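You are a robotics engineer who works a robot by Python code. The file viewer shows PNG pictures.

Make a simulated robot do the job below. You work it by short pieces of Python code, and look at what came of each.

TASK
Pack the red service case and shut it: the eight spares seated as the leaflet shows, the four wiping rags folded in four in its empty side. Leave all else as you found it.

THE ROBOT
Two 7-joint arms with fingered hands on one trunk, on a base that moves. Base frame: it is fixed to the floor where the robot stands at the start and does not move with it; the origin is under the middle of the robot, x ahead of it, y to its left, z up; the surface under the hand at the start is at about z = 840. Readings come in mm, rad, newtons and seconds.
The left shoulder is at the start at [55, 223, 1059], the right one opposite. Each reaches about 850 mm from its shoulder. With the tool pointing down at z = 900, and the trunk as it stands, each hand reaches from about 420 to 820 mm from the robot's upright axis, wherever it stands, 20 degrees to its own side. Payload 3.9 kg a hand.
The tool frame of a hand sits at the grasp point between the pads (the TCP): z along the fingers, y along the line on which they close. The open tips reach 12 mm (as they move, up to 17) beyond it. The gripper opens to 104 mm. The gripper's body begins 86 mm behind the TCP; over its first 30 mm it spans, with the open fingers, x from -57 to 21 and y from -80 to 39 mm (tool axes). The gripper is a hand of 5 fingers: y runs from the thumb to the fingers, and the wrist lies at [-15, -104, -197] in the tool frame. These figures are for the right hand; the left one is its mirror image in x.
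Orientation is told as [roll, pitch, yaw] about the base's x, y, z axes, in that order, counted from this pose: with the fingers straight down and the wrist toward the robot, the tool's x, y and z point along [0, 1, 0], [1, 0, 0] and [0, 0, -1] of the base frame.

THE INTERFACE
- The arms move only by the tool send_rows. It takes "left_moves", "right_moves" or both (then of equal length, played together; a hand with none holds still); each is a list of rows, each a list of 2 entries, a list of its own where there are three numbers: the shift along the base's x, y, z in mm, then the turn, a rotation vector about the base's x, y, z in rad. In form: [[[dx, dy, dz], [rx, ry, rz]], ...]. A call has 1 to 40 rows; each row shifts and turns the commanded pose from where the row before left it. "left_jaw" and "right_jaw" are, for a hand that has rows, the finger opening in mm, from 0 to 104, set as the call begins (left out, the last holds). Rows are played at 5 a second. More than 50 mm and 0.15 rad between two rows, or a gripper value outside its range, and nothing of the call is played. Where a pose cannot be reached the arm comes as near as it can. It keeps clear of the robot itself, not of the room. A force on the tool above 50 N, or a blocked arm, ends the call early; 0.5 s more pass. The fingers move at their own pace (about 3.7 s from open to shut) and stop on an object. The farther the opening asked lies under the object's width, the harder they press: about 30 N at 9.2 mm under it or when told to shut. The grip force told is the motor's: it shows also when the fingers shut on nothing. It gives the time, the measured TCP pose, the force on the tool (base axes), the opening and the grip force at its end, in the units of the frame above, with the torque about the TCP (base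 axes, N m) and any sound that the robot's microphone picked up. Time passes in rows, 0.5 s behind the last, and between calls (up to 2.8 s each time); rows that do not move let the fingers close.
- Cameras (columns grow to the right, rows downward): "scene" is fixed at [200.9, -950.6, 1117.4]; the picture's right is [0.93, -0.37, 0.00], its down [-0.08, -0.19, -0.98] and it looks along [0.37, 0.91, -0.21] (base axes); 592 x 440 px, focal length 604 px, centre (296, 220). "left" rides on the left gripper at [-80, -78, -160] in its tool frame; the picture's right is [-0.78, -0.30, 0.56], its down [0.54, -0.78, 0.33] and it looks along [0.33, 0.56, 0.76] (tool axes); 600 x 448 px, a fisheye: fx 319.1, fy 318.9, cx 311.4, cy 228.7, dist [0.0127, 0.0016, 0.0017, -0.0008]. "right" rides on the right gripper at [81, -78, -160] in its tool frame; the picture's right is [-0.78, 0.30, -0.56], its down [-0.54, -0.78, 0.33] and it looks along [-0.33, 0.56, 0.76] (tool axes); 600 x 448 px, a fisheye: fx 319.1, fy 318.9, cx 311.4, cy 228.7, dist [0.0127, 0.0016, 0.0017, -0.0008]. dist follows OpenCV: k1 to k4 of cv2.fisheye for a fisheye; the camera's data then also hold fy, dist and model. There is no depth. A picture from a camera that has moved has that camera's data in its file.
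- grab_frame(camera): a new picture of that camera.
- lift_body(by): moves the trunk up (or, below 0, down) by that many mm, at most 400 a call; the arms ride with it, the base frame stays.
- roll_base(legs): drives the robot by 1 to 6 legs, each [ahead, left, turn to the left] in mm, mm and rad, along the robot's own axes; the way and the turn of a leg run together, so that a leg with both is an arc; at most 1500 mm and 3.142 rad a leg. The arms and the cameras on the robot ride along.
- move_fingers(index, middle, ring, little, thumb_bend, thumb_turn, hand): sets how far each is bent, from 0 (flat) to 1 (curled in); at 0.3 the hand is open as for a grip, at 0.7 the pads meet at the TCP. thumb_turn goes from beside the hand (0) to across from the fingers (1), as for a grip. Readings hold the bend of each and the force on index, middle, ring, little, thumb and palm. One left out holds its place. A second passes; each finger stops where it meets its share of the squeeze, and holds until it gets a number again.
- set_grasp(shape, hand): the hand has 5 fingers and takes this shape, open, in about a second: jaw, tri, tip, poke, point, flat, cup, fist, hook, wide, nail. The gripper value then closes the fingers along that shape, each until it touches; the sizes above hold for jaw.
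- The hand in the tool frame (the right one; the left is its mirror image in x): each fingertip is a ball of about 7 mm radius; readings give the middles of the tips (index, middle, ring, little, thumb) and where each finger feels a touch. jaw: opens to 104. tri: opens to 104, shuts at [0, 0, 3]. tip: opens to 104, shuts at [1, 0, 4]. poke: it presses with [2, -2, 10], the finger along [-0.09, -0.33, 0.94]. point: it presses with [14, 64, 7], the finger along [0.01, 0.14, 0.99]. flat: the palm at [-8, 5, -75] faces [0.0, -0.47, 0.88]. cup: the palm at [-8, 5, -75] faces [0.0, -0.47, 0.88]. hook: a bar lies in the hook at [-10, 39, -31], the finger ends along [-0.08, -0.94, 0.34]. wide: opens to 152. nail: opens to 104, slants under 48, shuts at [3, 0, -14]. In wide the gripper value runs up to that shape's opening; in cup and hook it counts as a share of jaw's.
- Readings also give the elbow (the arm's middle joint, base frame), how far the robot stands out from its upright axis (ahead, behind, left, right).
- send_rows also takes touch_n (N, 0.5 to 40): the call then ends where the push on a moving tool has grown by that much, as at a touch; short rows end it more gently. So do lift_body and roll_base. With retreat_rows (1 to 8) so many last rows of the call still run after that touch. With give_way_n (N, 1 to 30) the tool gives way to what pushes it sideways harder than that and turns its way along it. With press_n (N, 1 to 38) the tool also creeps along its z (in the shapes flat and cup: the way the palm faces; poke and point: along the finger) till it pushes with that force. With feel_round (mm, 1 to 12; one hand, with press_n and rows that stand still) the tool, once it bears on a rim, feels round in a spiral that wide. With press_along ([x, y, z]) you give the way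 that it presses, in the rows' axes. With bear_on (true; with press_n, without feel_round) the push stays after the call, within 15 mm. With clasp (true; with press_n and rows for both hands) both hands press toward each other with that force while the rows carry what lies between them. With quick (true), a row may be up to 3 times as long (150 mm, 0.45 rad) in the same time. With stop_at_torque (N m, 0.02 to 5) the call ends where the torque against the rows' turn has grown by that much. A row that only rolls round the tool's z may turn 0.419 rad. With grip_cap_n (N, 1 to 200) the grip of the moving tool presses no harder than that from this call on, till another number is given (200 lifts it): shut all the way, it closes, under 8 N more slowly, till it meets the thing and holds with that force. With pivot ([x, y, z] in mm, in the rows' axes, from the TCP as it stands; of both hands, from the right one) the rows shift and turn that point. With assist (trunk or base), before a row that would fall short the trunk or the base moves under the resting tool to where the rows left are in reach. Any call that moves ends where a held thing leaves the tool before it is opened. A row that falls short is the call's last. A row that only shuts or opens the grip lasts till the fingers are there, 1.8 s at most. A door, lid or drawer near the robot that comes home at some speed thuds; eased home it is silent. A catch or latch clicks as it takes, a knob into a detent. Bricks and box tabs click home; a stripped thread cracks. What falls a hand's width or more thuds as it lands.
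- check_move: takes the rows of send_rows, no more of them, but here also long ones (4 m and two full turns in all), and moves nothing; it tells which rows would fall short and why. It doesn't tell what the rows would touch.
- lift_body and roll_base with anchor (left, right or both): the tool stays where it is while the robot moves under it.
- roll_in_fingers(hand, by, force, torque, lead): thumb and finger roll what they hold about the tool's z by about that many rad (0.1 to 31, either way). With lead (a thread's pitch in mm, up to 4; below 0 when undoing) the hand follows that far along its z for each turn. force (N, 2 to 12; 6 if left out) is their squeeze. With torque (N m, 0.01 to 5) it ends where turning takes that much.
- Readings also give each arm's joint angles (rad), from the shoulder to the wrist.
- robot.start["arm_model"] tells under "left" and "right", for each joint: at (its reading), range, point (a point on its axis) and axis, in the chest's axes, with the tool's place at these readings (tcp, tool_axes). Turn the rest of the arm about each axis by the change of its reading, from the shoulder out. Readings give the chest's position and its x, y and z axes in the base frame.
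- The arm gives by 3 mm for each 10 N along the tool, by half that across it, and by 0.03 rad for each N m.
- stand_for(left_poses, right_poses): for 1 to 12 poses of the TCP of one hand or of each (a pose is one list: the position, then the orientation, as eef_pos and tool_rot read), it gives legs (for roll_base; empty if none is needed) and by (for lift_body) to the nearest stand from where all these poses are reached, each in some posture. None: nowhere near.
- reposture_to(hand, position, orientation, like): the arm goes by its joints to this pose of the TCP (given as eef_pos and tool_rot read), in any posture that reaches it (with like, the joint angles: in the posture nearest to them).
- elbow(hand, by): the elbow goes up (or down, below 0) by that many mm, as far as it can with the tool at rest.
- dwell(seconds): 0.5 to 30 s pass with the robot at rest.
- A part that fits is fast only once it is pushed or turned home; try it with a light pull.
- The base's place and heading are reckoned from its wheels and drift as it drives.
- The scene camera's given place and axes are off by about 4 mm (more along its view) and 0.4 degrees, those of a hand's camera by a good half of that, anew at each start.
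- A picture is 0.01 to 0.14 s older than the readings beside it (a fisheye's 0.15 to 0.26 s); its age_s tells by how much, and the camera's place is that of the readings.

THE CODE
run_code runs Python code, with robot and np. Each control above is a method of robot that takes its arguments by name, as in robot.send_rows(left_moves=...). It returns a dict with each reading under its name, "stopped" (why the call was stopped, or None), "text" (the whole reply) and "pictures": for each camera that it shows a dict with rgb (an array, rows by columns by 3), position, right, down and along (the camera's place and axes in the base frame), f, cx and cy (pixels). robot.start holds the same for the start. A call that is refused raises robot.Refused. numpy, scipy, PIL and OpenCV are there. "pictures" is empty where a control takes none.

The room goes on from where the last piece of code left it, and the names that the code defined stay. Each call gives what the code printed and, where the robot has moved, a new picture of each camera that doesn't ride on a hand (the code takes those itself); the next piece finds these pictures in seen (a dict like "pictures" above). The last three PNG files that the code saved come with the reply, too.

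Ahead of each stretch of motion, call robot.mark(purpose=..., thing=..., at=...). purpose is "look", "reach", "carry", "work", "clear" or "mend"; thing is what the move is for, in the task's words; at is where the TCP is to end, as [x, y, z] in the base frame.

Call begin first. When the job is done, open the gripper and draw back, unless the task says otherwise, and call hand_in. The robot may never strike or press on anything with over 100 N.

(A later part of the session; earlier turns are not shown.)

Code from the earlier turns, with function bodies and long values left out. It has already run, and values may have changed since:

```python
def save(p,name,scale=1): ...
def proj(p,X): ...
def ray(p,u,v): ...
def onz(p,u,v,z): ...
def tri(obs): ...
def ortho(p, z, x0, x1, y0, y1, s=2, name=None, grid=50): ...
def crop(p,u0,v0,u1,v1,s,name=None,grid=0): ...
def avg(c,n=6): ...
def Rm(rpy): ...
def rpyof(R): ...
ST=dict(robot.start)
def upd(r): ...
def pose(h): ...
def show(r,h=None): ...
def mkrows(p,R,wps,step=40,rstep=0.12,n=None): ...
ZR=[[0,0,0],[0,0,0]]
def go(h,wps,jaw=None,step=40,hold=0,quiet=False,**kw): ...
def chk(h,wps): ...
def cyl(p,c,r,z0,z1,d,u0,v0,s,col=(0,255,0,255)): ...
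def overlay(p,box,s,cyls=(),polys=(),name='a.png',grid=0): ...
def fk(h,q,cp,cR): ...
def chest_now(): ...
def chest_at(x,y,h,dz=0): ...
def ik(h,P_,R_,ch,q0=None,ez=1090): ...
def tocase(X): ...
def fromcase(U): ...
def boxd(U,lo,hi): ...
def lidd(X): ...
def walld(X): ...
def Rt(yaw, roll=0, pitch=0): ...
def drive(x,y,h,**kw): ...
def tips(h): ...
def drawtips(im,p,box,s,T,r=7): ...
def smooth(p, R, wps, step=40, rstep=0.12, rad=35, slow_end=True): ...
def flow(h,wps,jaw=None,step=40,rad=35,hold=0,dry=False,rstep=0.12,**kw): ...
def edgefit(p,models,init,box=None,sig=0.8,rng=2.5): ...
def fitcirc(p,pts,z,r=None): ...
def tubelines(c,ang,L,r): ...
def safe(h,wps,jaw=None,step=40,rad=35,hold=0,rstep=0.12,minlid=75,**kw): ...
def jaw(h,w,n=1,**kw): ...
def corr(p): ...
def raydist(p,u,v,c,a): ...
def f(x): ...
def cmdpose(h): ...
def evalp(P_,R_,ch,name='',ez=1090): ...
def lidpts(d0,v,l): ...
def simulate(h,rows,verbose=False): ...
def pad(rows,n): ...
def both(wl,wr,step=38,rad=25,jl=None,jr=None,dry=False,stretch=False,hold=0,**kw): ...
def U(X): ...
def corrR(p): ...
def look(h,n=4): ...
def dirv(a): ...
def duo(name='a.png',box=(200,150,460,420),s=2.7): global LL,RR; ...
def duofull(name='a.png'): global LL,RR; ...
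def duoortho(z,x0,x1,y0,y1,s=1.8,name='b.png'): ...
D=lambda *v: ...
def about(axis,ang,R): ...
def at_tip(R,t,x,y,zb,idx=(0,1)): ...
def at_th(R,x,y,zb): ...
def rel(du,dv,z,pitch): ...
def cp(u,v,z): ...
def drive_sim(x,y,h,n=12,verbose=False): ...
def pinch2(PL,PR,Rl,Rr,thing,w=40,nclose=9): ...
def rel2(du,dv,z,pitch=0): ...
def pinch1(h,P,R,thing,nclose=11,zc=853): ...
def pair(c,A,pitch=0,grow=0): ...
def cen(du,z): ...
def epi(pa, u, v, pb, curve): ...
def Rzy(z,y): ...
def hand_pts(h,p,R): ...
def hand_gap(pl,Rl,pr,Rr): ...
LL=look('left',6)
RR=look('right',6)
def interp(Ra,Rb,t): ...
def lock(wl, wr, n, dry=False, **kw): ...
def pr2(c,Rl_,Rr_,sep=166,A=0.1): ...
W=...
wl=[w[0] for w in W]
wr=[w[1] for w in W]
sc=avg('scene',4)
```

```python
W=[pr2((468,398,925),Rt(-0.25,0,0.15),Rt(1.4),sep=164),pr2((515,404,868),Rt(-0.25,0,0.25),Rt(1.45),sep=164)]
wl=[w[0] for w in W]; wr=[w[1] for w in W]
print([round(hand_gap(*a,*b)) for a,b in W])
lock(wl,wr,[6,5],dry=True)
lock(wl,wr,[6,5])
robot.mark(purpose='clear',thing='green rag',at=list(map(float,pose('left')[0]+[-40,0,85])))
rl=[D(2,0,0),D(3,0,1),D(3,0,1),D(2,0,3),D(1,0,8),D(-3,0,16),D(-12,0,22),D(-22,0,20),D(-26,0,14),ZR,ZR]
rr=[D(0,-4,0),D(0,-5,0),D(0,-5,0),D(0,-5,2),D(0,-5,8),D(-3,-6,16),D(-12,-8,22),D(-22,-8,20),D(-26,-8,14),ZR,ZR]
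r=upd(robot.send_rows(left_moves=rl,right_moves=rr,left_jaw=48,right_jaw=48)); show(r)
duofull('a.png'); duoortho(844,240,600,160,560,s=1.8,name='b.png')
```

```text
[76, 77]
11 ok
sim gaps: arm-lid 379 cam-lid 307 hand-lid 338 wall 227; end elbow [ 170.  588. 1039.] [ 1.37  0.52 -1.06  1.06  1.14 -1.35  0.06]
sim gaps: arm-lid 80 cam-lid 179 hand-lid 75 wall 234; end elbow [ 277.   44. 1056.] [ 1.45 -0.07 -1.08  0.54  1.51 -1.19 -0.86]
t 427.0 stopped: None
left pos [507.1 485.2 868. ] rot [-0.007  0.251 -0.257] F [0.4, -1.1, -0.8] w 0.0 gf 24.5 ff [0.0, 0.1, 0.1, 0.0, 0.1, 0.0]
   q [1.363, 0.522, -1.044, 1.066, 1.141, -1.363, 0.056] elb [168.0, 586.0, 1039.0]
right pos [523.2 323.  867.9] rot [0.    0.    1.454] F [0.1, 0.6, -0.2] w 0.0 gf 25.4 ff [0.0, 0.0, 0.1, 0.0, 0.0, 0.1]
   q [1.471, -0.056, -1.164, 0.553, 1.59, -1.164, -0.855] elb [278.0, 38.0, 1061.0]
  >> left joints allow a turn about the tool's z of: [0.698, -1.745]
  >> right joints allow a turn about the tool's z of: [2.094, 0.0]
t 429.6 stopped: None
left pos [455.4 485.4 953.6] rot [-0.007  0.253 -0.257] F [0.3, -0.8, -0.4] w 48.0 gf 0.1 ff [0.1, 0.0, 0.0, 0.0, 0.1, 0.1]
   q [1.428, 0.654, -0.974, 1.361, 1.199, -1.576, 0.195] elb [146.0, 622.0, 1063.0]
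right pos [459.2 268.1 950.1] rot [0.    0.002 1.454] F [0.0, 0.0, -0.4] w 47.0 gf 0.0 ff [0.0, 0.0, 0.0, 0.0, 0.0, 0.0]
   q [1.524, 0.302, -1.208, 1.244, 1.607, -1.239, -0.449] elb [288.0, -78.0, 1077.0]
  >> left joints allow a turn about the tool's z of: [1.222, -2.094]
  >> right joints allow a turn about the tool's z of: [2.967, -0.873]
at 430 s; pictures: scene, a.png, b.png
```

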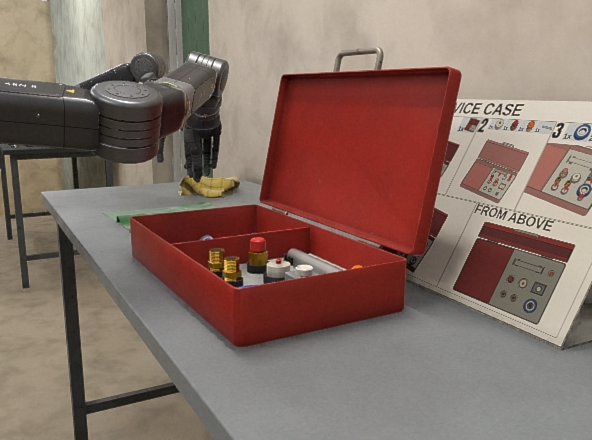

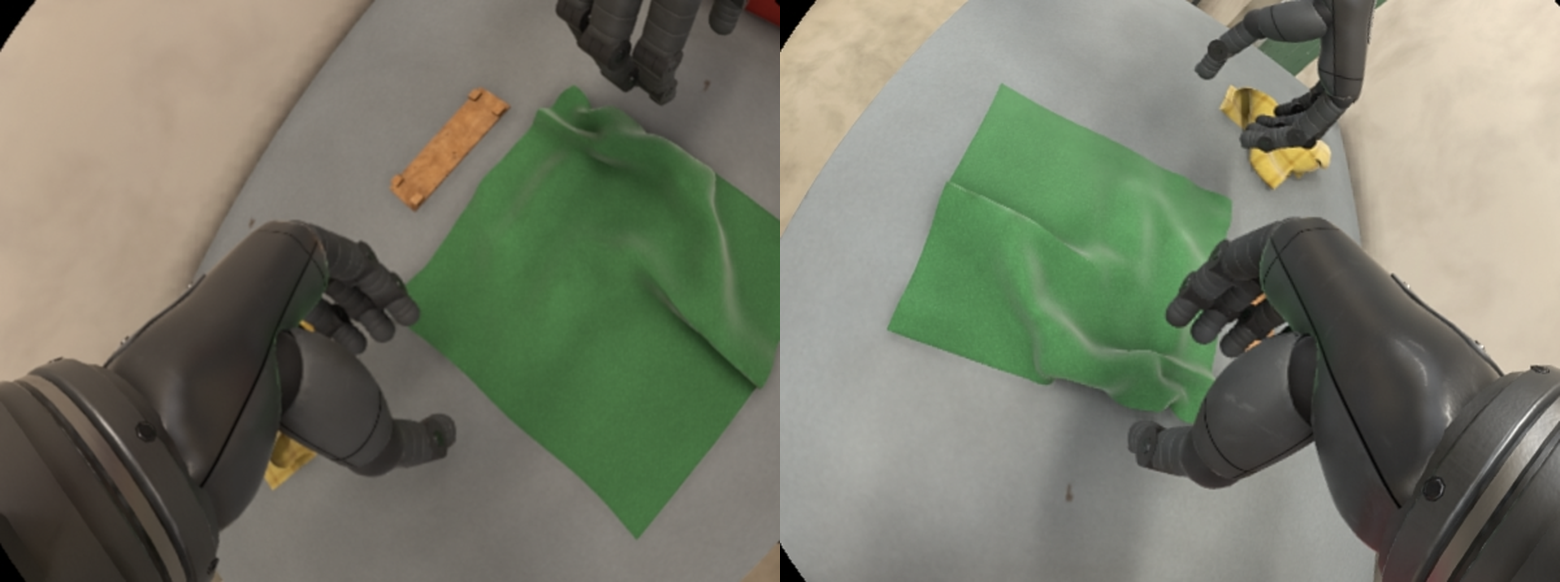

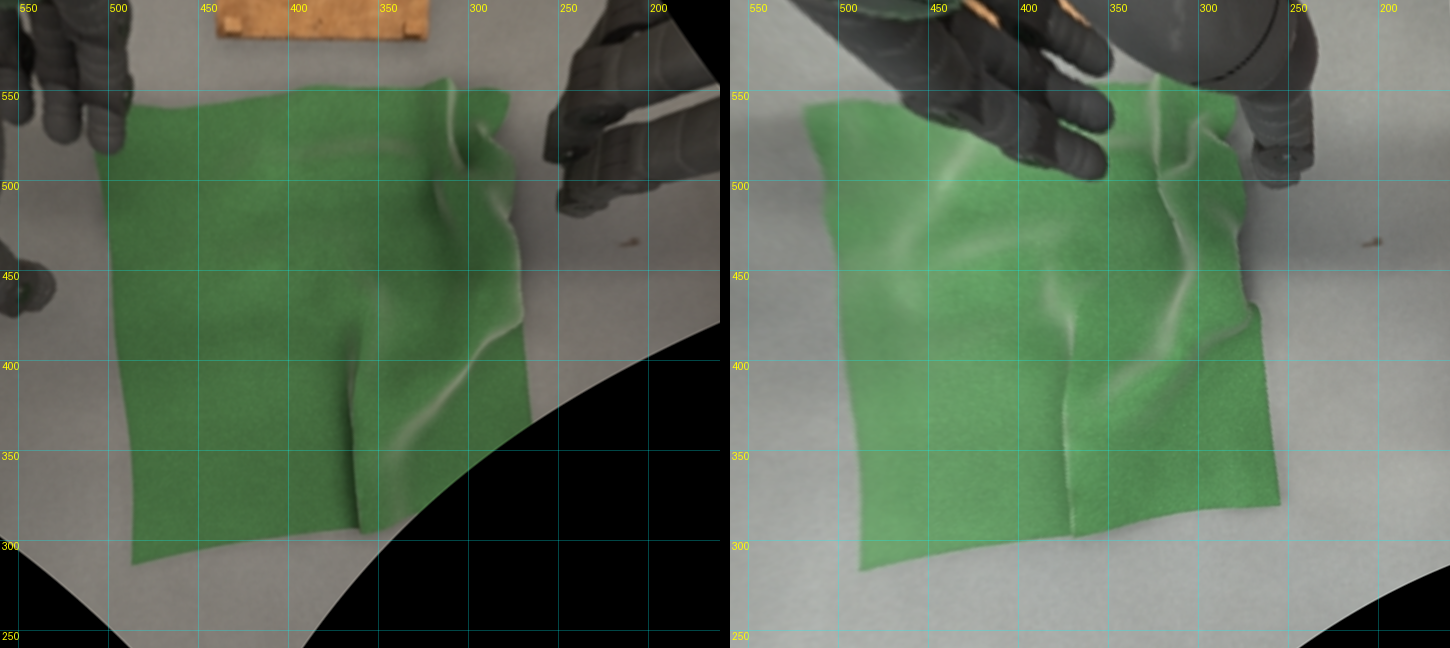

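```python
crop(RR,150,220,350,340,5,'a.png',grid=20); crop(LL,390,50,600,200,5,'b.png',grid=20)
sc=avg('scene',6); crop(sc,95,190,225,230,8,'c.png')
```

```text
at 430 s; pictures: a.png, b.png, c.png
```

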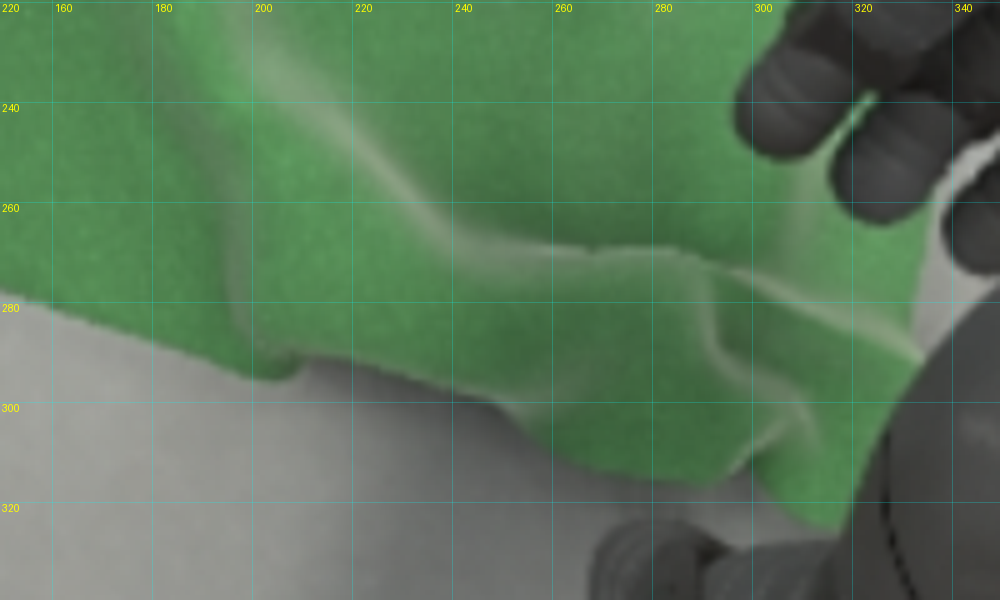

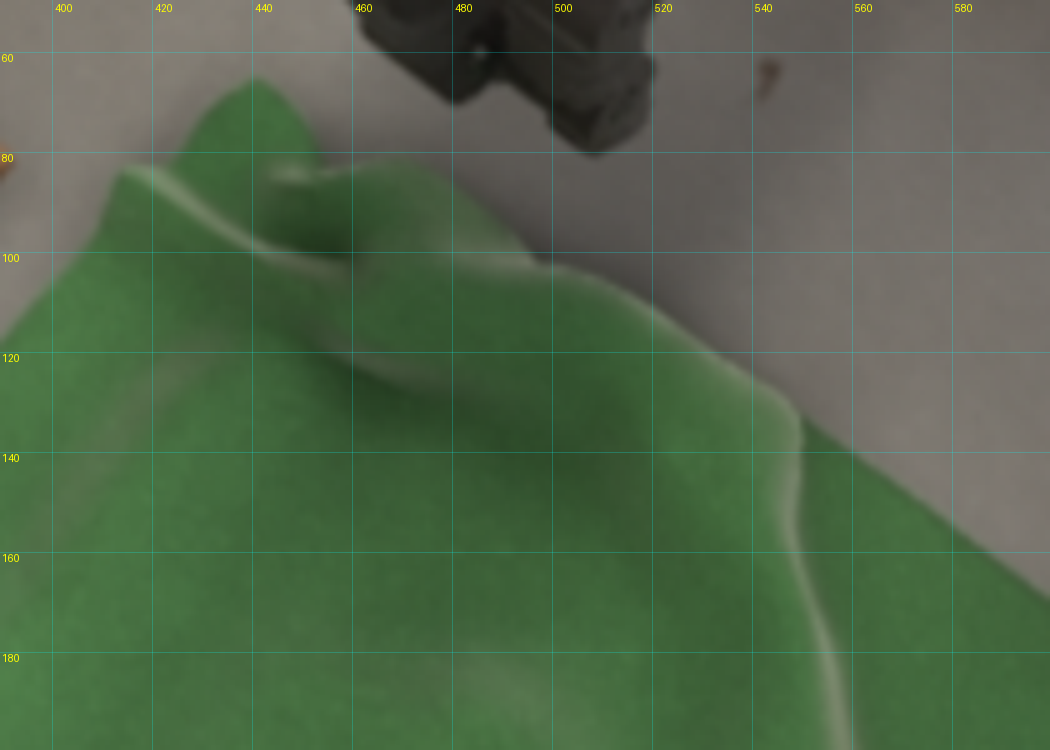

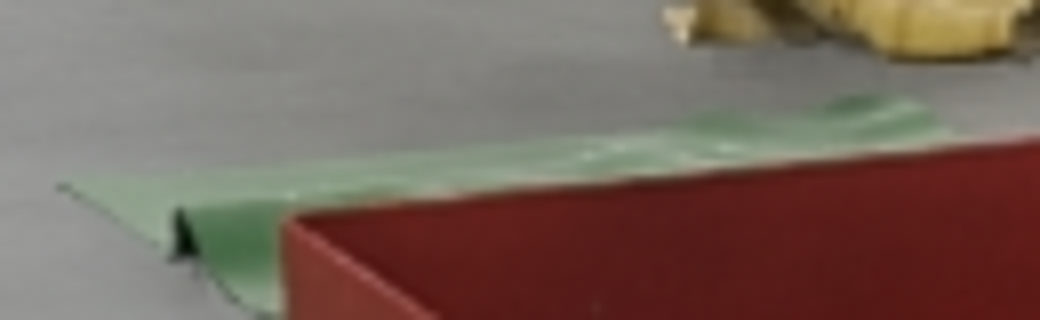

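```python
A=0.10; Rl4=Rt(A-0.42); PLp=np.array([412,459.,0])
tr=np.array(ST['right_fingertips']); Rs=Rt(0.45,0,0.28)
def tipat(R,x,y,zb):
    w=(R@tr[:2].T).T; return np.array([x-w[:,0].mean(),y-w[:,1].mean(),zb+7-w[:,2].min()])
wl=[(PLp+[10,5,920],Rl4),(PLp+[0,0,862],Rl4)]
wr=[(tipat(Rs,520,280,915),Rs),(tipat(Rs,535,290,856),Rs)]
print(hand_gap(*wl[-1],*wr[-1]),wr[-1][0])
both(wl,wr,step=22,rad=15,stretch=True,dry=True)
```

```text
103.501015638994 [508.58775161 280.12888408 875.3271023 ]
12 rows ok
sim gaps: arm-lid 410 cam-lid 347 hand-lid 330 wall 286; end elbow [ 69. 668. 999.] [ 1.08  0.87 -0.95  1.79  1.03 -1.18  0.34]
sim gaps: arm-lid 117 cam-lid 228 hand-lid 111 wall 249; end elbow [ 289.    6. 1086.] [ 1.57  0.06 -1.45  0.92  1.23 -1.29  0.55]
at 430 s; pictures: scene
```

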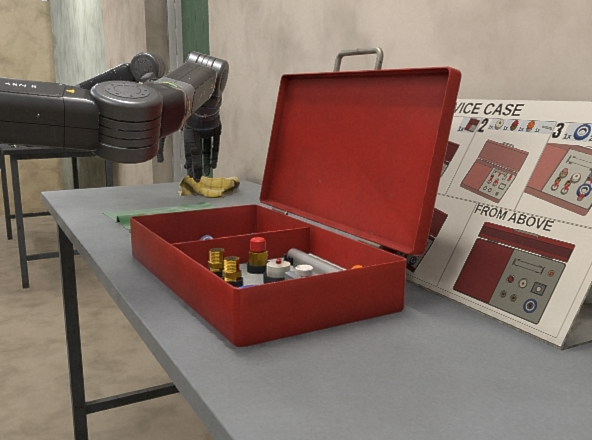

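```python
robot.mark(purpose='work',thing='green rag (smooth it out)',at=list(map(float,wr[-1][0]+[18,-24,-15])))
both(wl,wr,step=22,rad=15,stretch=True)
r=upd(robot.send_rows(left_moves=[D(0,0,-5),D(0,0,-3),ZR,ZR],press_n=5,bear_on=True)); show(r,'left')
r=upd(robot.send_rows(right_moves=[D(0,0,-8),D(0,0,-5),ZR,ZR],press_n=2.5,press_along=[0,0,-1])); show(r,'right')
r=upd(robot.send_rows(right_moves=[D(4.5,-6,0)]*4,press_n=2.5,press_along=[0,0,-1])); show(r,'right'); print(np.round(tips('right')))
duofull('a.png'); duoortho(844,240,600,160,560,s=1.8,name='b.png')
```

```text
t 432.5 stopped: None
left pos [411.3 459.7 862. ] rot [ 0.     0.    -0.319] F [0.0, -0.5, -0.1] w 48.0 gf 0.1 ff [0.1, 0.0, 0.0, 0.1, 0.1, 0.0]
   q [1.082, 0.881, -0.96, 1.798, 1.037, -1.169, 0.344] elb [65.0, 667.0, 1004.0]
right pos [507.8 281.1 874.7] rot [0.    0.276 0.447] F [-0.2, 0.3, -0.2] w 47.0 gf 0.1 ff [0.2, 0.1, 0.0, 0.0, 0.0, 0.0]
   q [1.56, 0.056, -1.433, 0.929, 1.215, -1.297, 0.567] elb [287.0, 3.0, 1085.0]
  >> left joints allow a turn about the tool's z of: [2.967, -2.793]
  >> right joints allow a turn about the tool's z of: [0.873, -0.873]
t 433.5 stopped: None
left pos [412.1 458.6 852.5] rot [ 0.    -0.003 -0.319] F [0.0, -0.6, 7.8] w 48.2 gf 0.1 ff [0.0, 0.0, 0.1, 0.0, 0.1, 0.0]
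   q [1.063, 0.874, -0.963, 1.785, 1.021, -1.147, 0.34] elb [64.0, 666.0, 999.0]
  >> left joints allow a turn about the tool's z of: [2.967, -2.793]
t 434.7 stopped: None
right pos [508.  281.5 860.6] rot [0.002 0.269 0.447] F [0.8, 0.5, 4.5] w 47.0 gf 0.1 ff [0.1, 0.0, 0.0, 0.1, 0.1, 0.0]
   q [1.534, 0.054, -1.438, 0.923, 1.196, -1.271, 0.567] elb [286.0, 4.0, 1076.0]
  >> right joints allow a turn about the tool's z of: [0.873, -0.873]
t 436.2 stopped: None
right pos [525.8 258.  860.9] rot [0.002 0.272 0.449] F [-0.5, 0.7, 2.1] w 48.0 gf 0.0 ff [0.1, 0.1, 0.0, 0.0, 0.0, 0.0]
   q [1.532, 0.082, -1.417, 0.878, 1.211, -1.262, 0.489] elb [288.0, -5.0, 1076.0]
  >> right joints allow a turn about the tool's z of: [0.873, -0.698]
[[548. 275. 849.]
 [556. 260. 849.]
 [566. 246. 852.]
 [576. 235. 863.]
 [497. 244. 867.]]
at 436 s; pictures: scene, a.png, b.png
```

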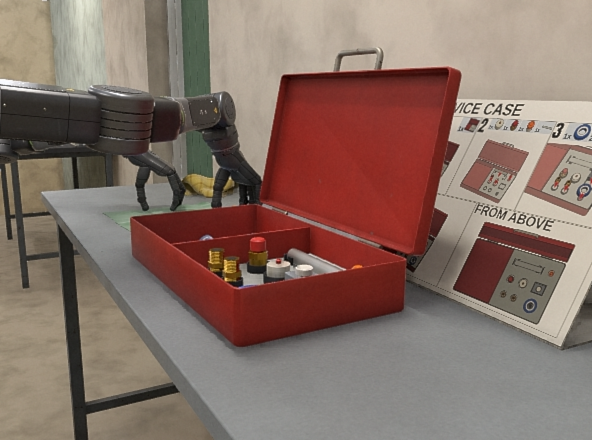

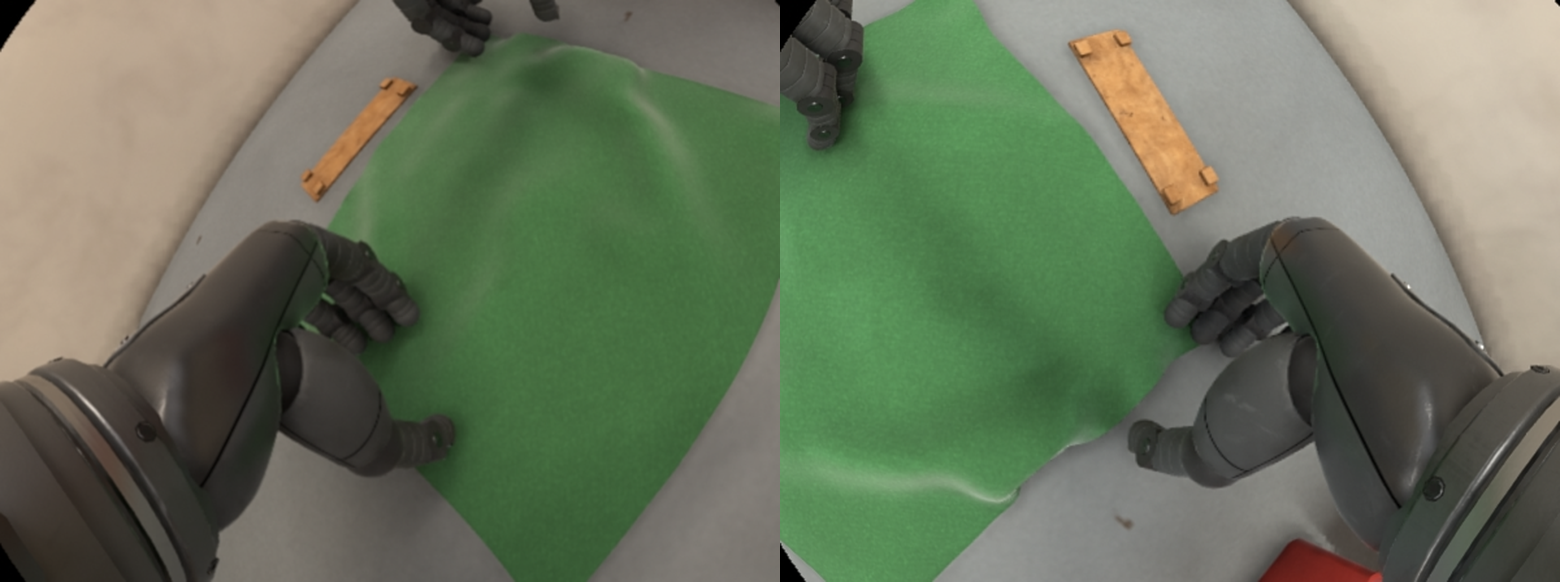

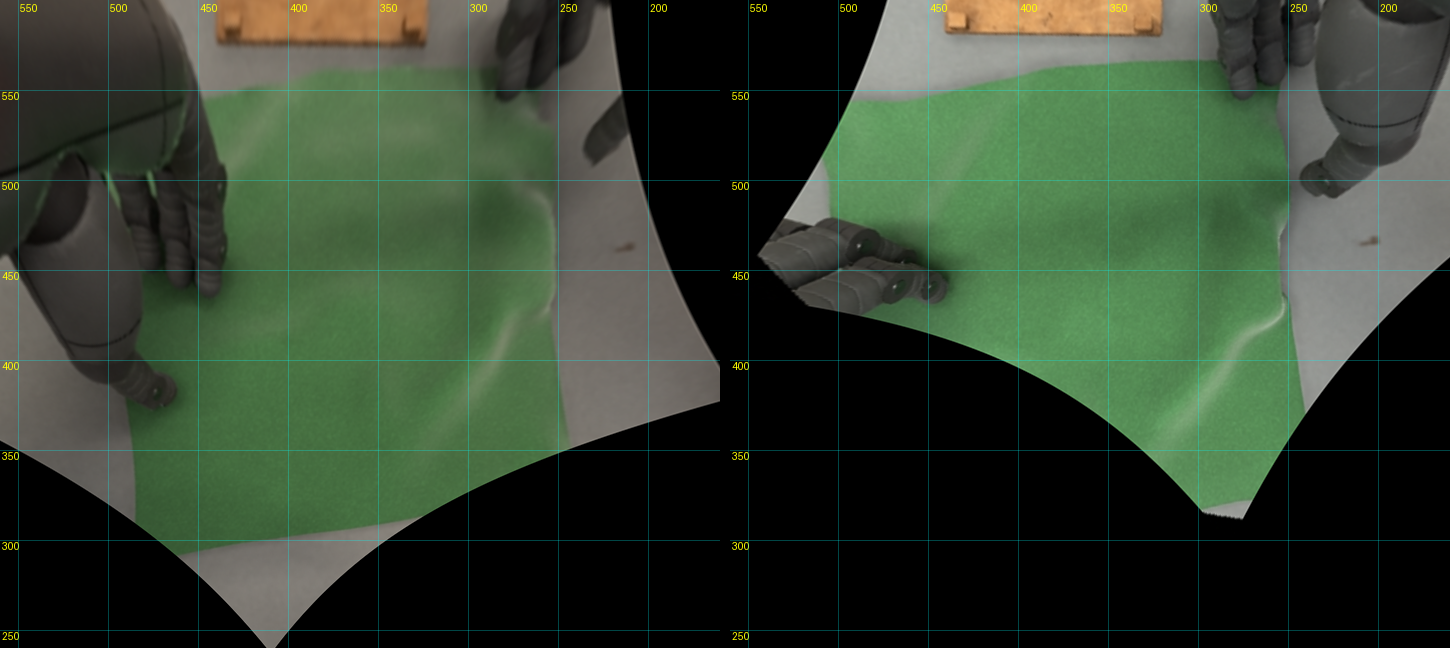

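```python
p,R=pose('right')
safe('right',[(p+[0,0,22],R),(tipat(Rs,440,255,885),Rs),(tipat(Rs,358,258,872),Rs),(tipat(Rs,352,258,852),Rs)],step=36,rad=18)
r=upd(robot.send_rows(right_moves=[D(0,0,-7),D(0,0,-3),ZR],press_n=2.5,press_along=[0,0,-1])); show(r,'right')
r=upd(robot.send_rows(right_moves=[D(-5,-1,0)]*3,press_n=2.5,press_along=[0,0,-1])); show(r,'right')
p,R=pose('right'); Rr4=Rt(A+0.42)
safe('right',[(p+[0,0,25],R),(np.array([425,272,935.]),Rr4)],step=30,rad=18,hold=1)
duofull('a.png'); duoortho(843,240,600,160,560,s=1.8,name='b.png')
```

```text
t 438.1 stopped: None
right pos [325.2 247.5 869.5] rot [-0.003  0.281  0.445] F [0.2, 0.1, -0.4] w 48.2 gf 0.1 ff [0.1, 0.1, 0.0, 0.1, 0.0, 0.0]
   q [1.503, 0.337, -1.471, 1.843, 1.101, -1.515, 1.171] elb [285.0, -88.0, 1066.0]
  >> right joints allow a turn about the tool's z of: [2.269, -2.618]
t 439.0 stopped: None
right pos [325.5 248.4 860.4] rot [0.    0.274 0.447] F [0.3, 0.5, 5.5] w 47.8 gf 0.1 ff [0.0, 0.0, 0.0, 0.0, 0.0, 0.1]
   q [1.485, 0.339, -1.482, 1.843, 1.075, -1.497, 1.173] elb [284.0, -89.0, 1061.0]
  >> right joints allow a turn about the tool's z of: [2.269, -2.618]
t 440.0 stopped: None
right pos [310.9 245.  861.4] rot [0.    0.274 0.445] F [0.9, -0.1, 3.1] w 48.0 gf 0.0 ff [0.0, 0.1, 0.0, 0.0, 0.0, 0.0]
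   q [1.48, 0.347, -1.482, 1.899, 1.068, -1.52, 1.215] elb [283.0, -92.0, 1059.0]
  >> right joints allow a turn about the tool's z of: [2.443, -3.316]
t 441.9 stopped: None
right pos [424.7 272.  933. ] rot [-0.005  0.009  0.527] F [0.2, -0.3, -0.4] w 48.0 gf 0.0 ff [0.0, 0.0, 0.1, 0.1, 0.0, 0.0]
   q [1.578, 0.337, -1.407, 1.677, 0.988, -1.333, 0.955] elb [288.0, -89.0, 1091.0]
  >> right joints allow a turn about the tool's z of: [2.094, -2.094]
at 442 s; pictures: scene, a.png, b.png
```

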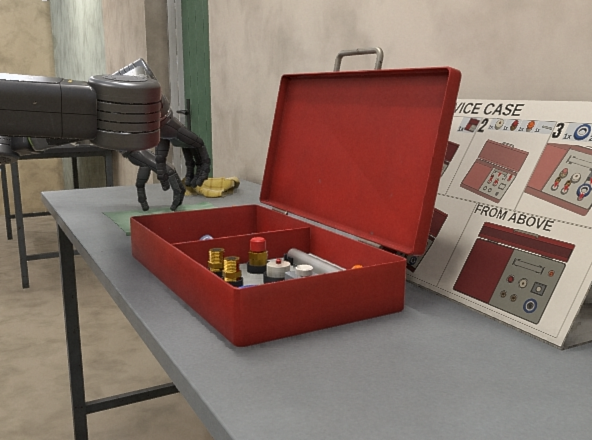

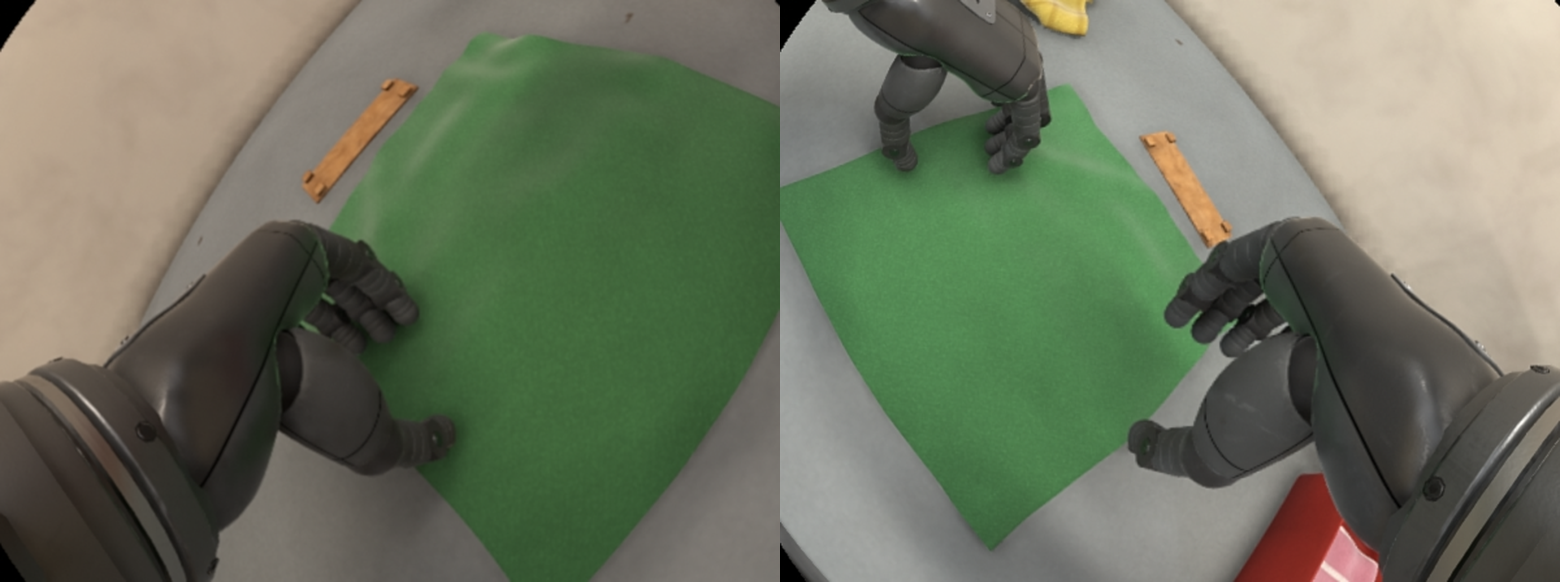

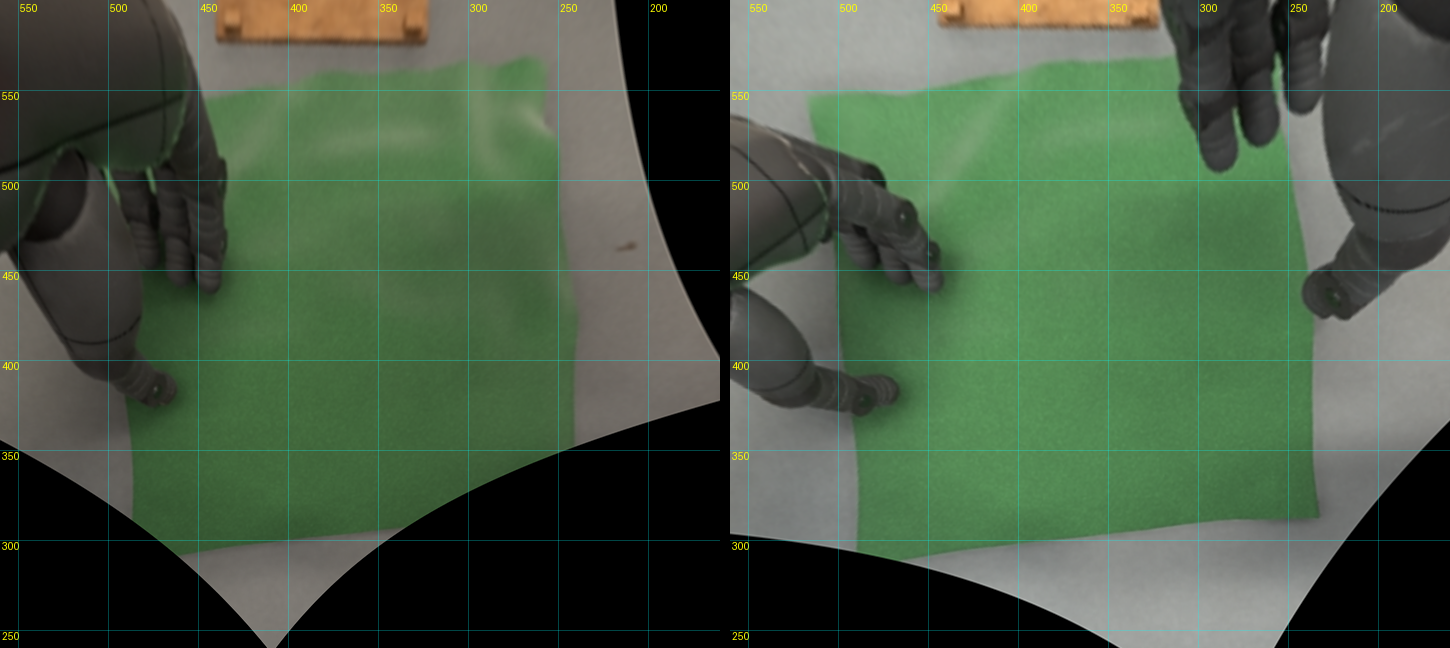

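```python
robot.mark(purpose='reach',thing='green rag (middle line)',at=[432.,278.,853.])
go('right',[(np.array([432,278,900.]),Rr4),(np.array([432,278,863.]),Rr4)],step=20)
r=upd(robot.send_rows(right_moves=[D(0,0,-5),D(0,0,-3),ZR,ZR,ZR],press_n=5)); show(r)
robot.mark(purpose='work',thing='green rag (pinch)',at=list(map(float,pose('left')[0])))
r=upd(robot.send_rows(left_moves=[ZR]*11,right_moves=[ZR]*11,left_jaw=0,right_jaw=0,grip_cap_n=25,press_n=5)); show(r)
print(ST['left_fingertips'],ST['right_fingertips'])
duofull('a.png')
```

```text
t 443.1 stopped: None
right pos [431.  278.3 862.3] rot [0.    0.    0.518] F [0.5, 0.0, -0.6] w 48.0 gf 0.0 ff [0.0, 0.0, 0.1, 0.1, 0.0, 0.1]
   q [1.468, 0.321, -1.487, 1.63, 0.857, -1.22, 0.997] elb [284.0, -84.0, 1055.0]
  >> right joints allow a turn about the tool's z of: [2.094, -2.094]
t 444.7 stopped: None
left pos [411.9 458.2 852.5] rot [ 0.    -0.002 -0.319] F [0.6, -1.4, 3.8] w 49.0 gf 0.0 ff [0.0, 0.0, 0.1, 0.0, 0.0, 0.0]
   q [1.066, 0.874, -0.96, 1.785, 1.025, -1.152, 0.339] elb [65.0, 666.0, 998.0]
right pos [431.4 278.5 852.4] rot [ 0.    -0.003  0.517] F [0.2, -0.5, 7.2] w 48.5 gf 0.1 ff [0.1, 0.0, 0.0, 0.0, 0.0, 0.0]
   q [1.449, 0.319, -1.492, 1.623, 0.836, -1.204, 1.0] elb [282.0, -83.0, 1048.0]
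  >> right joints allow a turn about the tool's z of: [2.094, -2.094]
t 449.5 stopped: None
left pos [412.2 457.5 853. ] rot [-0.002 -0.005 -0.321] F [-0.1, -1.6, 4.2] w 0.0 gf 25.1 ff [0.0, 0.0, 0.0, 0.0, 0.0, 0.0]
   q [1.065, 0.873, -0.958, 1.785, 1.025, -1.148, 0.339] elb [65.0, 666.0, 998.0]
right pos [431.6 278.9 854. ] rot [-0.002 -0.003  0.518] F [-0.5, -0.1, 4.9] w 0.0 gf 24.9 ff [0.0, 0.1, 0.0, 0.0, 0.0, 0.0]
   q [1.45, 0.319, -1.492, 1.621, 0.838, -1.208, 0.998] elb [283.0, -83.0, 1049.0]
  >> left joints allow a turn about the tool's z of: [2.967, -2.793]
  >> right joints allow a turn about the tool's z of: [2.094, -2.094]
[[-7.0, 6.1, 5.1], [11.4, 3.1, 3.3], [27.9, 0.2, 0.8], [42.0, 1.9, -11.9], [-1.4, -7.6, 3.0]] [[5.5, 2.7, 3.4], [-6.9, 2.0, 6.1], [-28.0, 0.1, -0.4], [-41.9, 2.5, -11.9], [0.7, -9.7, 4.4]]
at 450 s; pictures: scene, a.png
```

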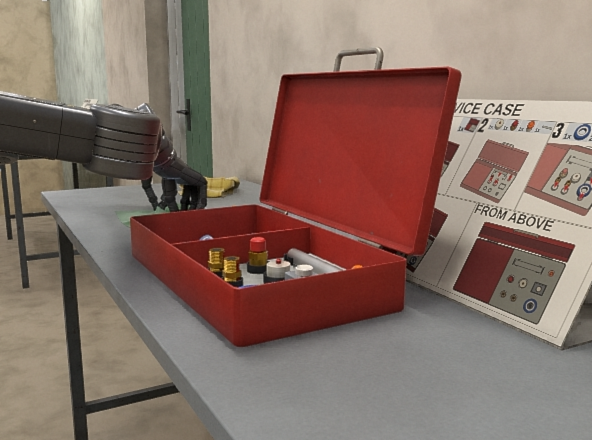

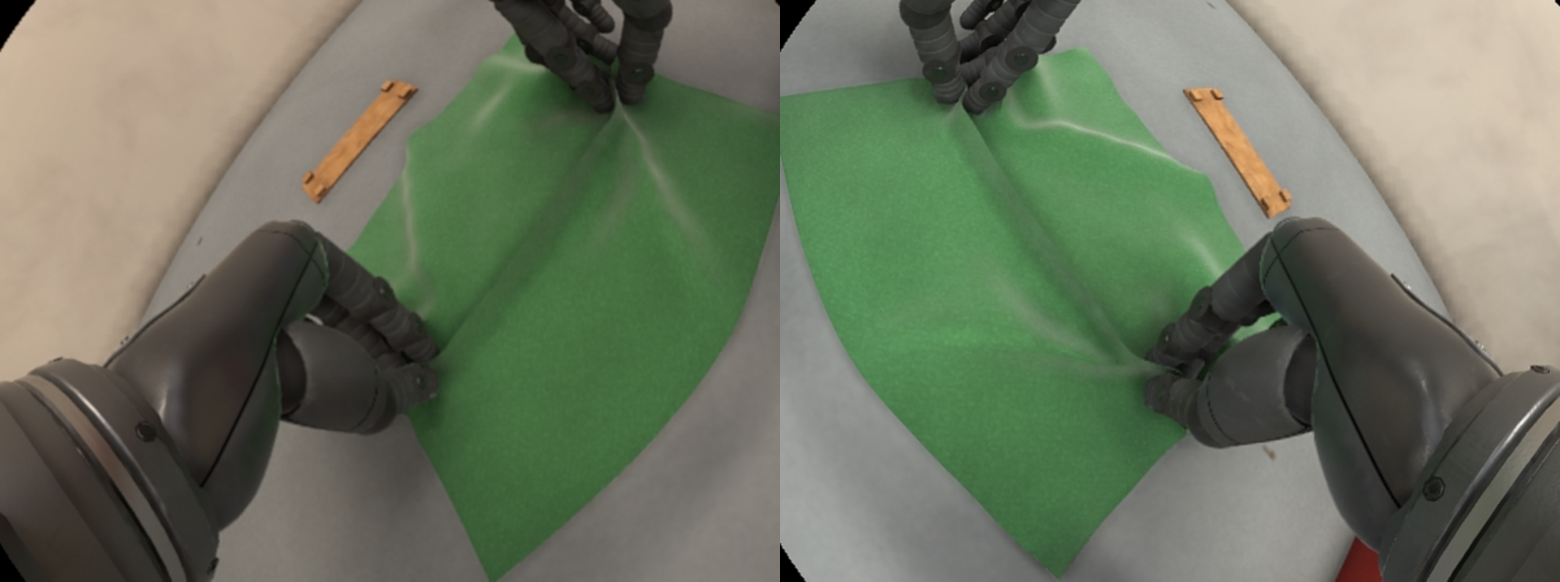

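```python
robot.mark(purpose='work',thing='green rag (first fold: hang it from its middle line)',at=list(map(float,pose('left')[0]+[-70,-90,160])))
rows=[D(0,0,8),D(0,0,14),D(0,0,18)]
r=upd(robot.send_rows(left_moves=rows,right_moves=rows)); show(r)
duofull('a.png')
```

```text
t 450.6 stopped: None
left pos [411.4 458.8 890.7] rot [ 0.    -0.002 -0.318] F [0.7, -2.5, -0.4] w 0.0 gf 25.4 ff [0.0, 0.0, 0.0, 0.1, 0.1, 0.0]
   q [1.129, 0.876, -0.929, 1.81, 1.073, -1.237, 0.344] elb [71.0, 668.0, 1012.0]
right pos [431.1 278.7 890.4] rot [0.    0.002 0.517] F [0.3, 1.6, -0.9] w 0.0 gf 25.0 ff [0.0, 0.1, 0.1, 0.0, 0.0, 0.0]
   q [1.504, 0.321, -1.445, 1.644, 0.901, -1.271, 0.977] elb [286.0, -83.0, 1066.0]
  >> left joints allow a turn about the tool's z of: [2.967, -2.793]
  >> right joints allow a turn about the tool's z of: [2.094, -2.094]
at 451 s; pictures: scene, a.png
```

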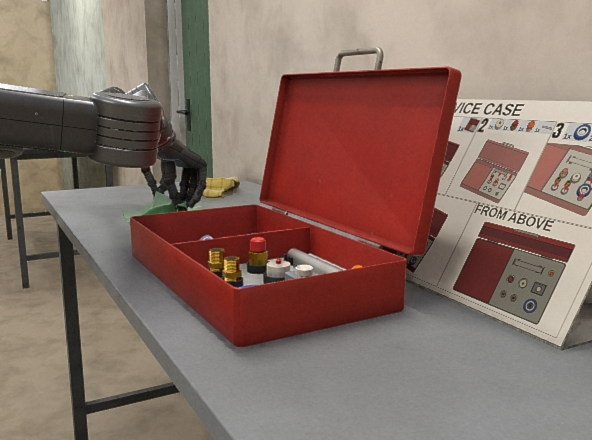

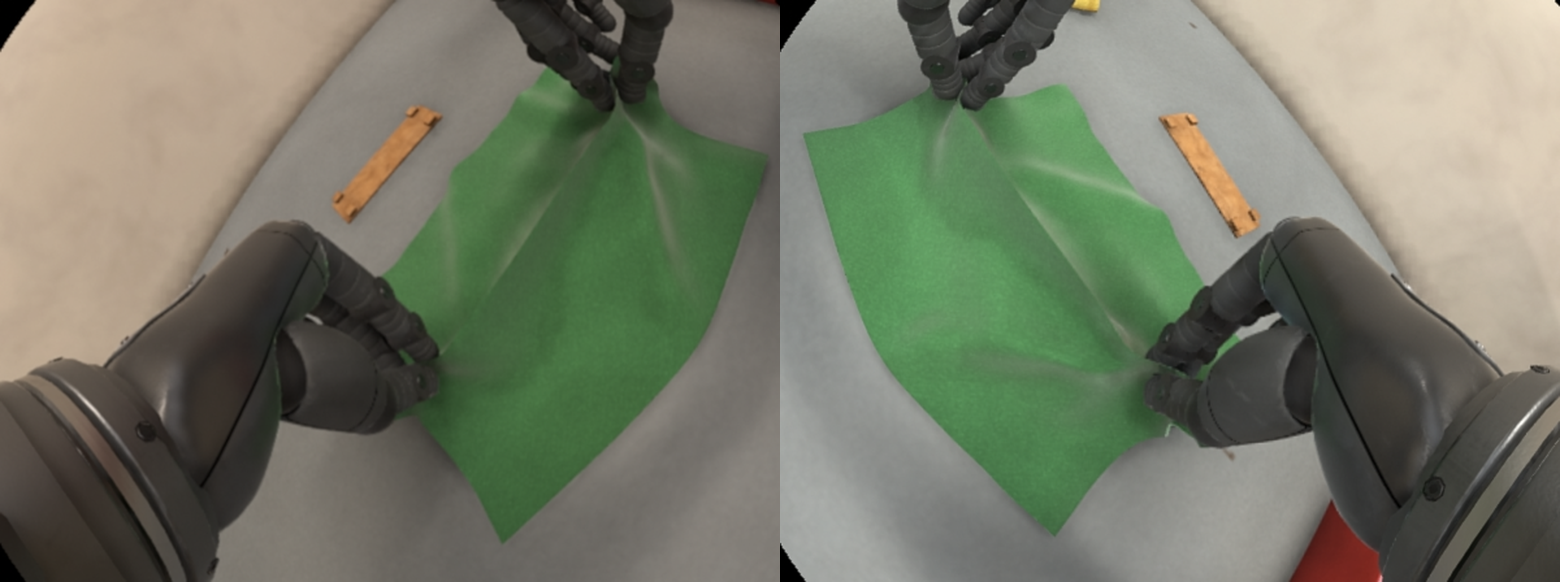

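```python
pl,Rl=pose('left'); pr,Rr=pose('right')
c0=(pl+pr)/2; hs=(pl-pr)/2; hs[2]=0; A0=np.arctan2(hs[1],hs[0])-np.pi/2; print(c0,A0,np.linalg.norm(hs)*2)
W=[pair([412,366,985],A0,0,-2),pair([385,340,1018],0.11,0,-2),pair([335,282,1018],0.11,0,-2)]
wl=[w[0] for w in W]; wr=[w[1] for w in W]
both(wl,wr,step=24,rad=25,stretch=True,hold=2)
duofull('a.png'); sc=avg('scene',4); crop(sc,60,100,280,280,4,'c.png')
```

```text
[421.77  368.425 890.535] 0.1081337398622979 181.61074445087218
t 453.4 stopped: None
left pos [ 325.1  371.8 1017.5] rot [ 0.     0.    -0.318] F [0.5, -1.9, -0.3] w 0.0 gf 24.9 ff [0.1, 0.0, 0.1, 0.0, 0.1, 0.0]
   q [1.4, 0.789, -0.88, 2.142, 1.206, -1.632, 0.728] elb [113.0, 653.0, 1064.0]
right pos [ 344.5  192.7 1017.2] rot [0.    0.    0.517] F [0.2, 1.4, -0.9] w 0.0 gf 24.8 ff [0.0, 0.0, 0.0, 0.0, 0.1, 0.0]
   q [1.7, 0.574, -1.26, 2.08, 1.182, -1.546, 1.073] elb [267.0, -164.0, 1131.0]
  >> left joints allow a turn about the tool's z of: [3.491, -2.793]
  >> right joints allow a turn about the tool's z of: [2.618, -3.665]
at 455 s; pictures: scene, a.png, c.png
```

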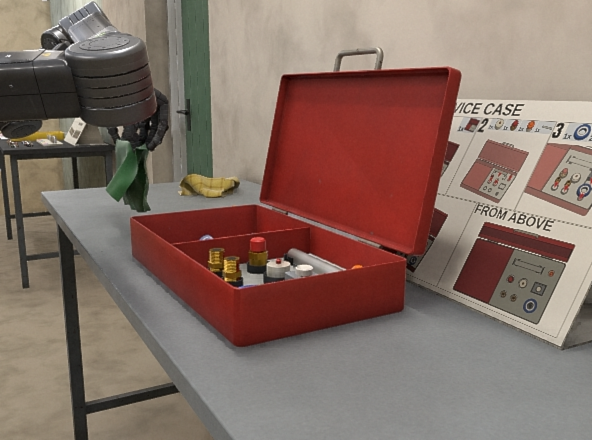

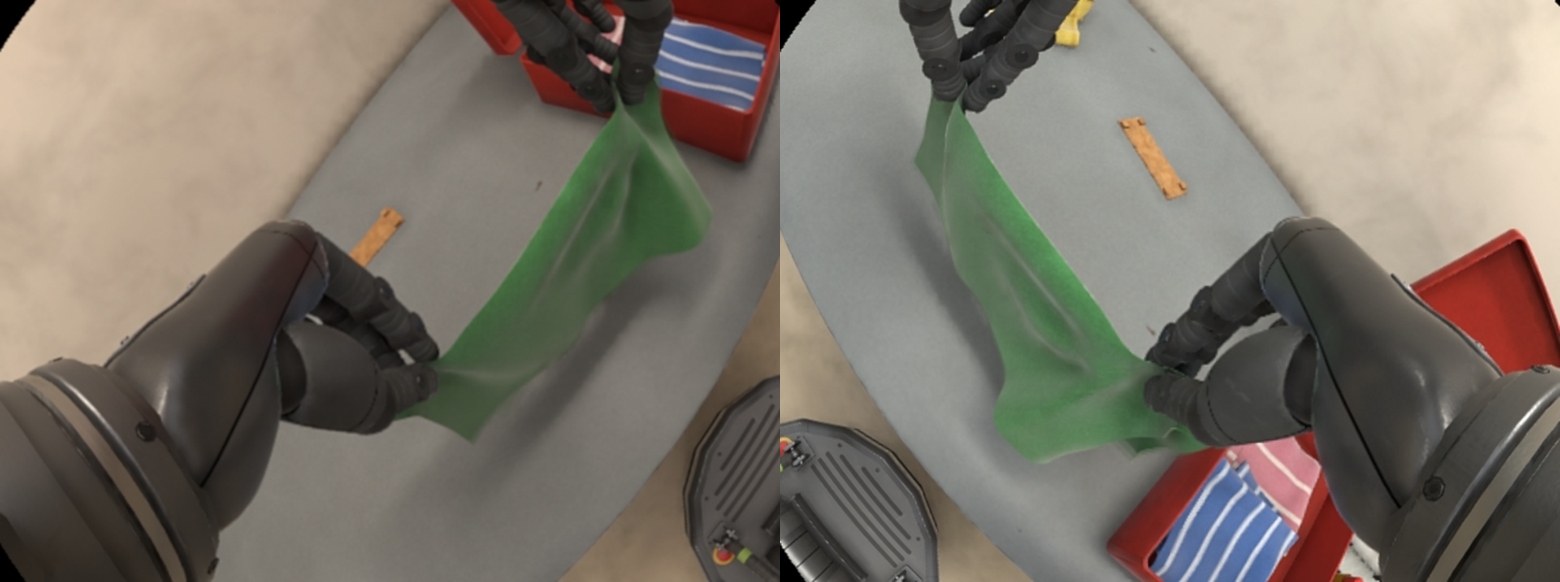

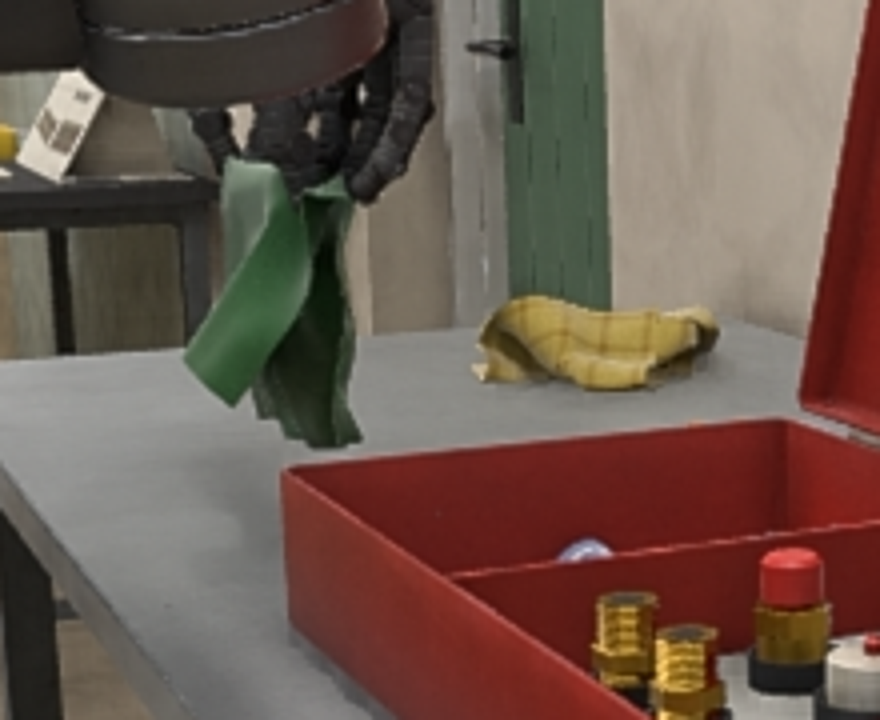

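```python
pl,Rl=pose('left'); pr,Rr=pose('right'); eu=dirv(0.11); ev=dirv(0.11+np.pi/2)
Rl5=about(eu,-0.2,Rt(0.11-0.12)); Rr5=about(eu,0.2,Rt(0.11-0.05))
print(hand_gap(pl,Rl5,pr,Rr5), Rl5[:,2],Rr5[:,2])
lock([(pl+[3,0,-8],Rl5)],[(pr+[3,0,-8],Rr5)],4,dry=True)
```

```text
39.49439164159392 [ 0.02180958 -0.19746859 -0.98006658] [-0.02180958  0.19746859 -0.98006658]
4 ok
sim gaps: arm-lid 452 cam-lid 404 hand-lid 312 wall 426; end elbow [ 102.  661. 1046.] [ 1.32  0.82 -0.84  2.19  1.11 -1.62  1.08]
sim gaps: arm-lid 299 cam-lid 349 hand-lid 190 wall 428; end elbow [ 269. -159. 1118.] [ 1.65  0.57 -1.25  2.13  1.08 -1.67  1.59]
at 455 s; pictures: scene
```

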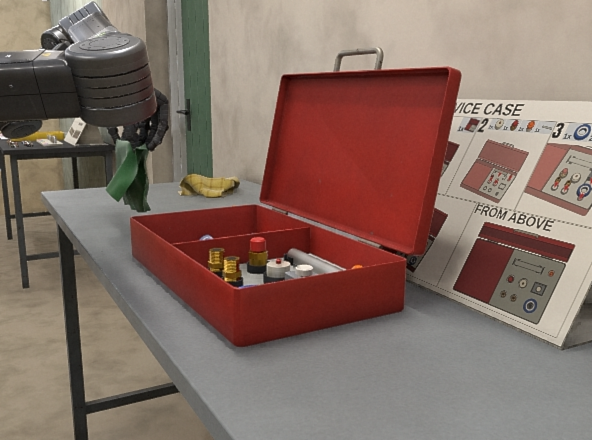

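```python
for y,ro in((0.3,0),(0.2,0),(0.1,0),(0.0,0),(0.1,0.08),(0.0,0.08)): print(y,ro,round(hand_gap(pl,Rl,pr,about(eu,ro,Rt(y)))))
```

```text
0.3 0 23
0.2 0 15
0.1 0 10
0.0 0 8
0.1 0.08 23
0.0 0.08 20
at 455 s; pictures: none, as the robot has not moved
```

```python
Rr5=about(eu,0.08,Rt(0.1))
lock([(pl+[3,0,-8],Rl)],[(pr+[3,0,-8],Rr5)],4,hold=3)
duofull('a.png'); sc=avg('scene',4); crop(sc,60,100,280,280,4,'c.png')
```

```text
t 456.5 stopped: None
left pos [ 328.   371.4 1010. ] rot [ 0.     0.    -0.319] F [0.3, -1.2, -0.2] w 0.0 gf 25.4 ff [0.1, 0.0, 0.0, 0.1, 0.0, 0.0]
   q [1.382, 0.791, -0.888, 2.14, 1.187, -1.614, 0.723] elb [112.0, 653.0, 1060.0]
right pos [ 348.3  192.4 1010. ] rot [ 0.078 -0.002  0.105] F [0.2, 0.1, -0.8] w 0.0 gf 25.0 ff [0.0, 0.1, 0.1, 0.0, 0.0, 0.0]
   q [1.695, 0.503, -1.286, 2.089, 1.084, -1.74, 1.522] elb [275.0, -142.0, 1130.0]
  >> left joints allow a turn about the tool's z of: [3.491, -2.793]
  >> right joints allow a turn about the tool's z of: [2.269, -4.014]
at 457 s; pictures: scene, a.png, c.png
```

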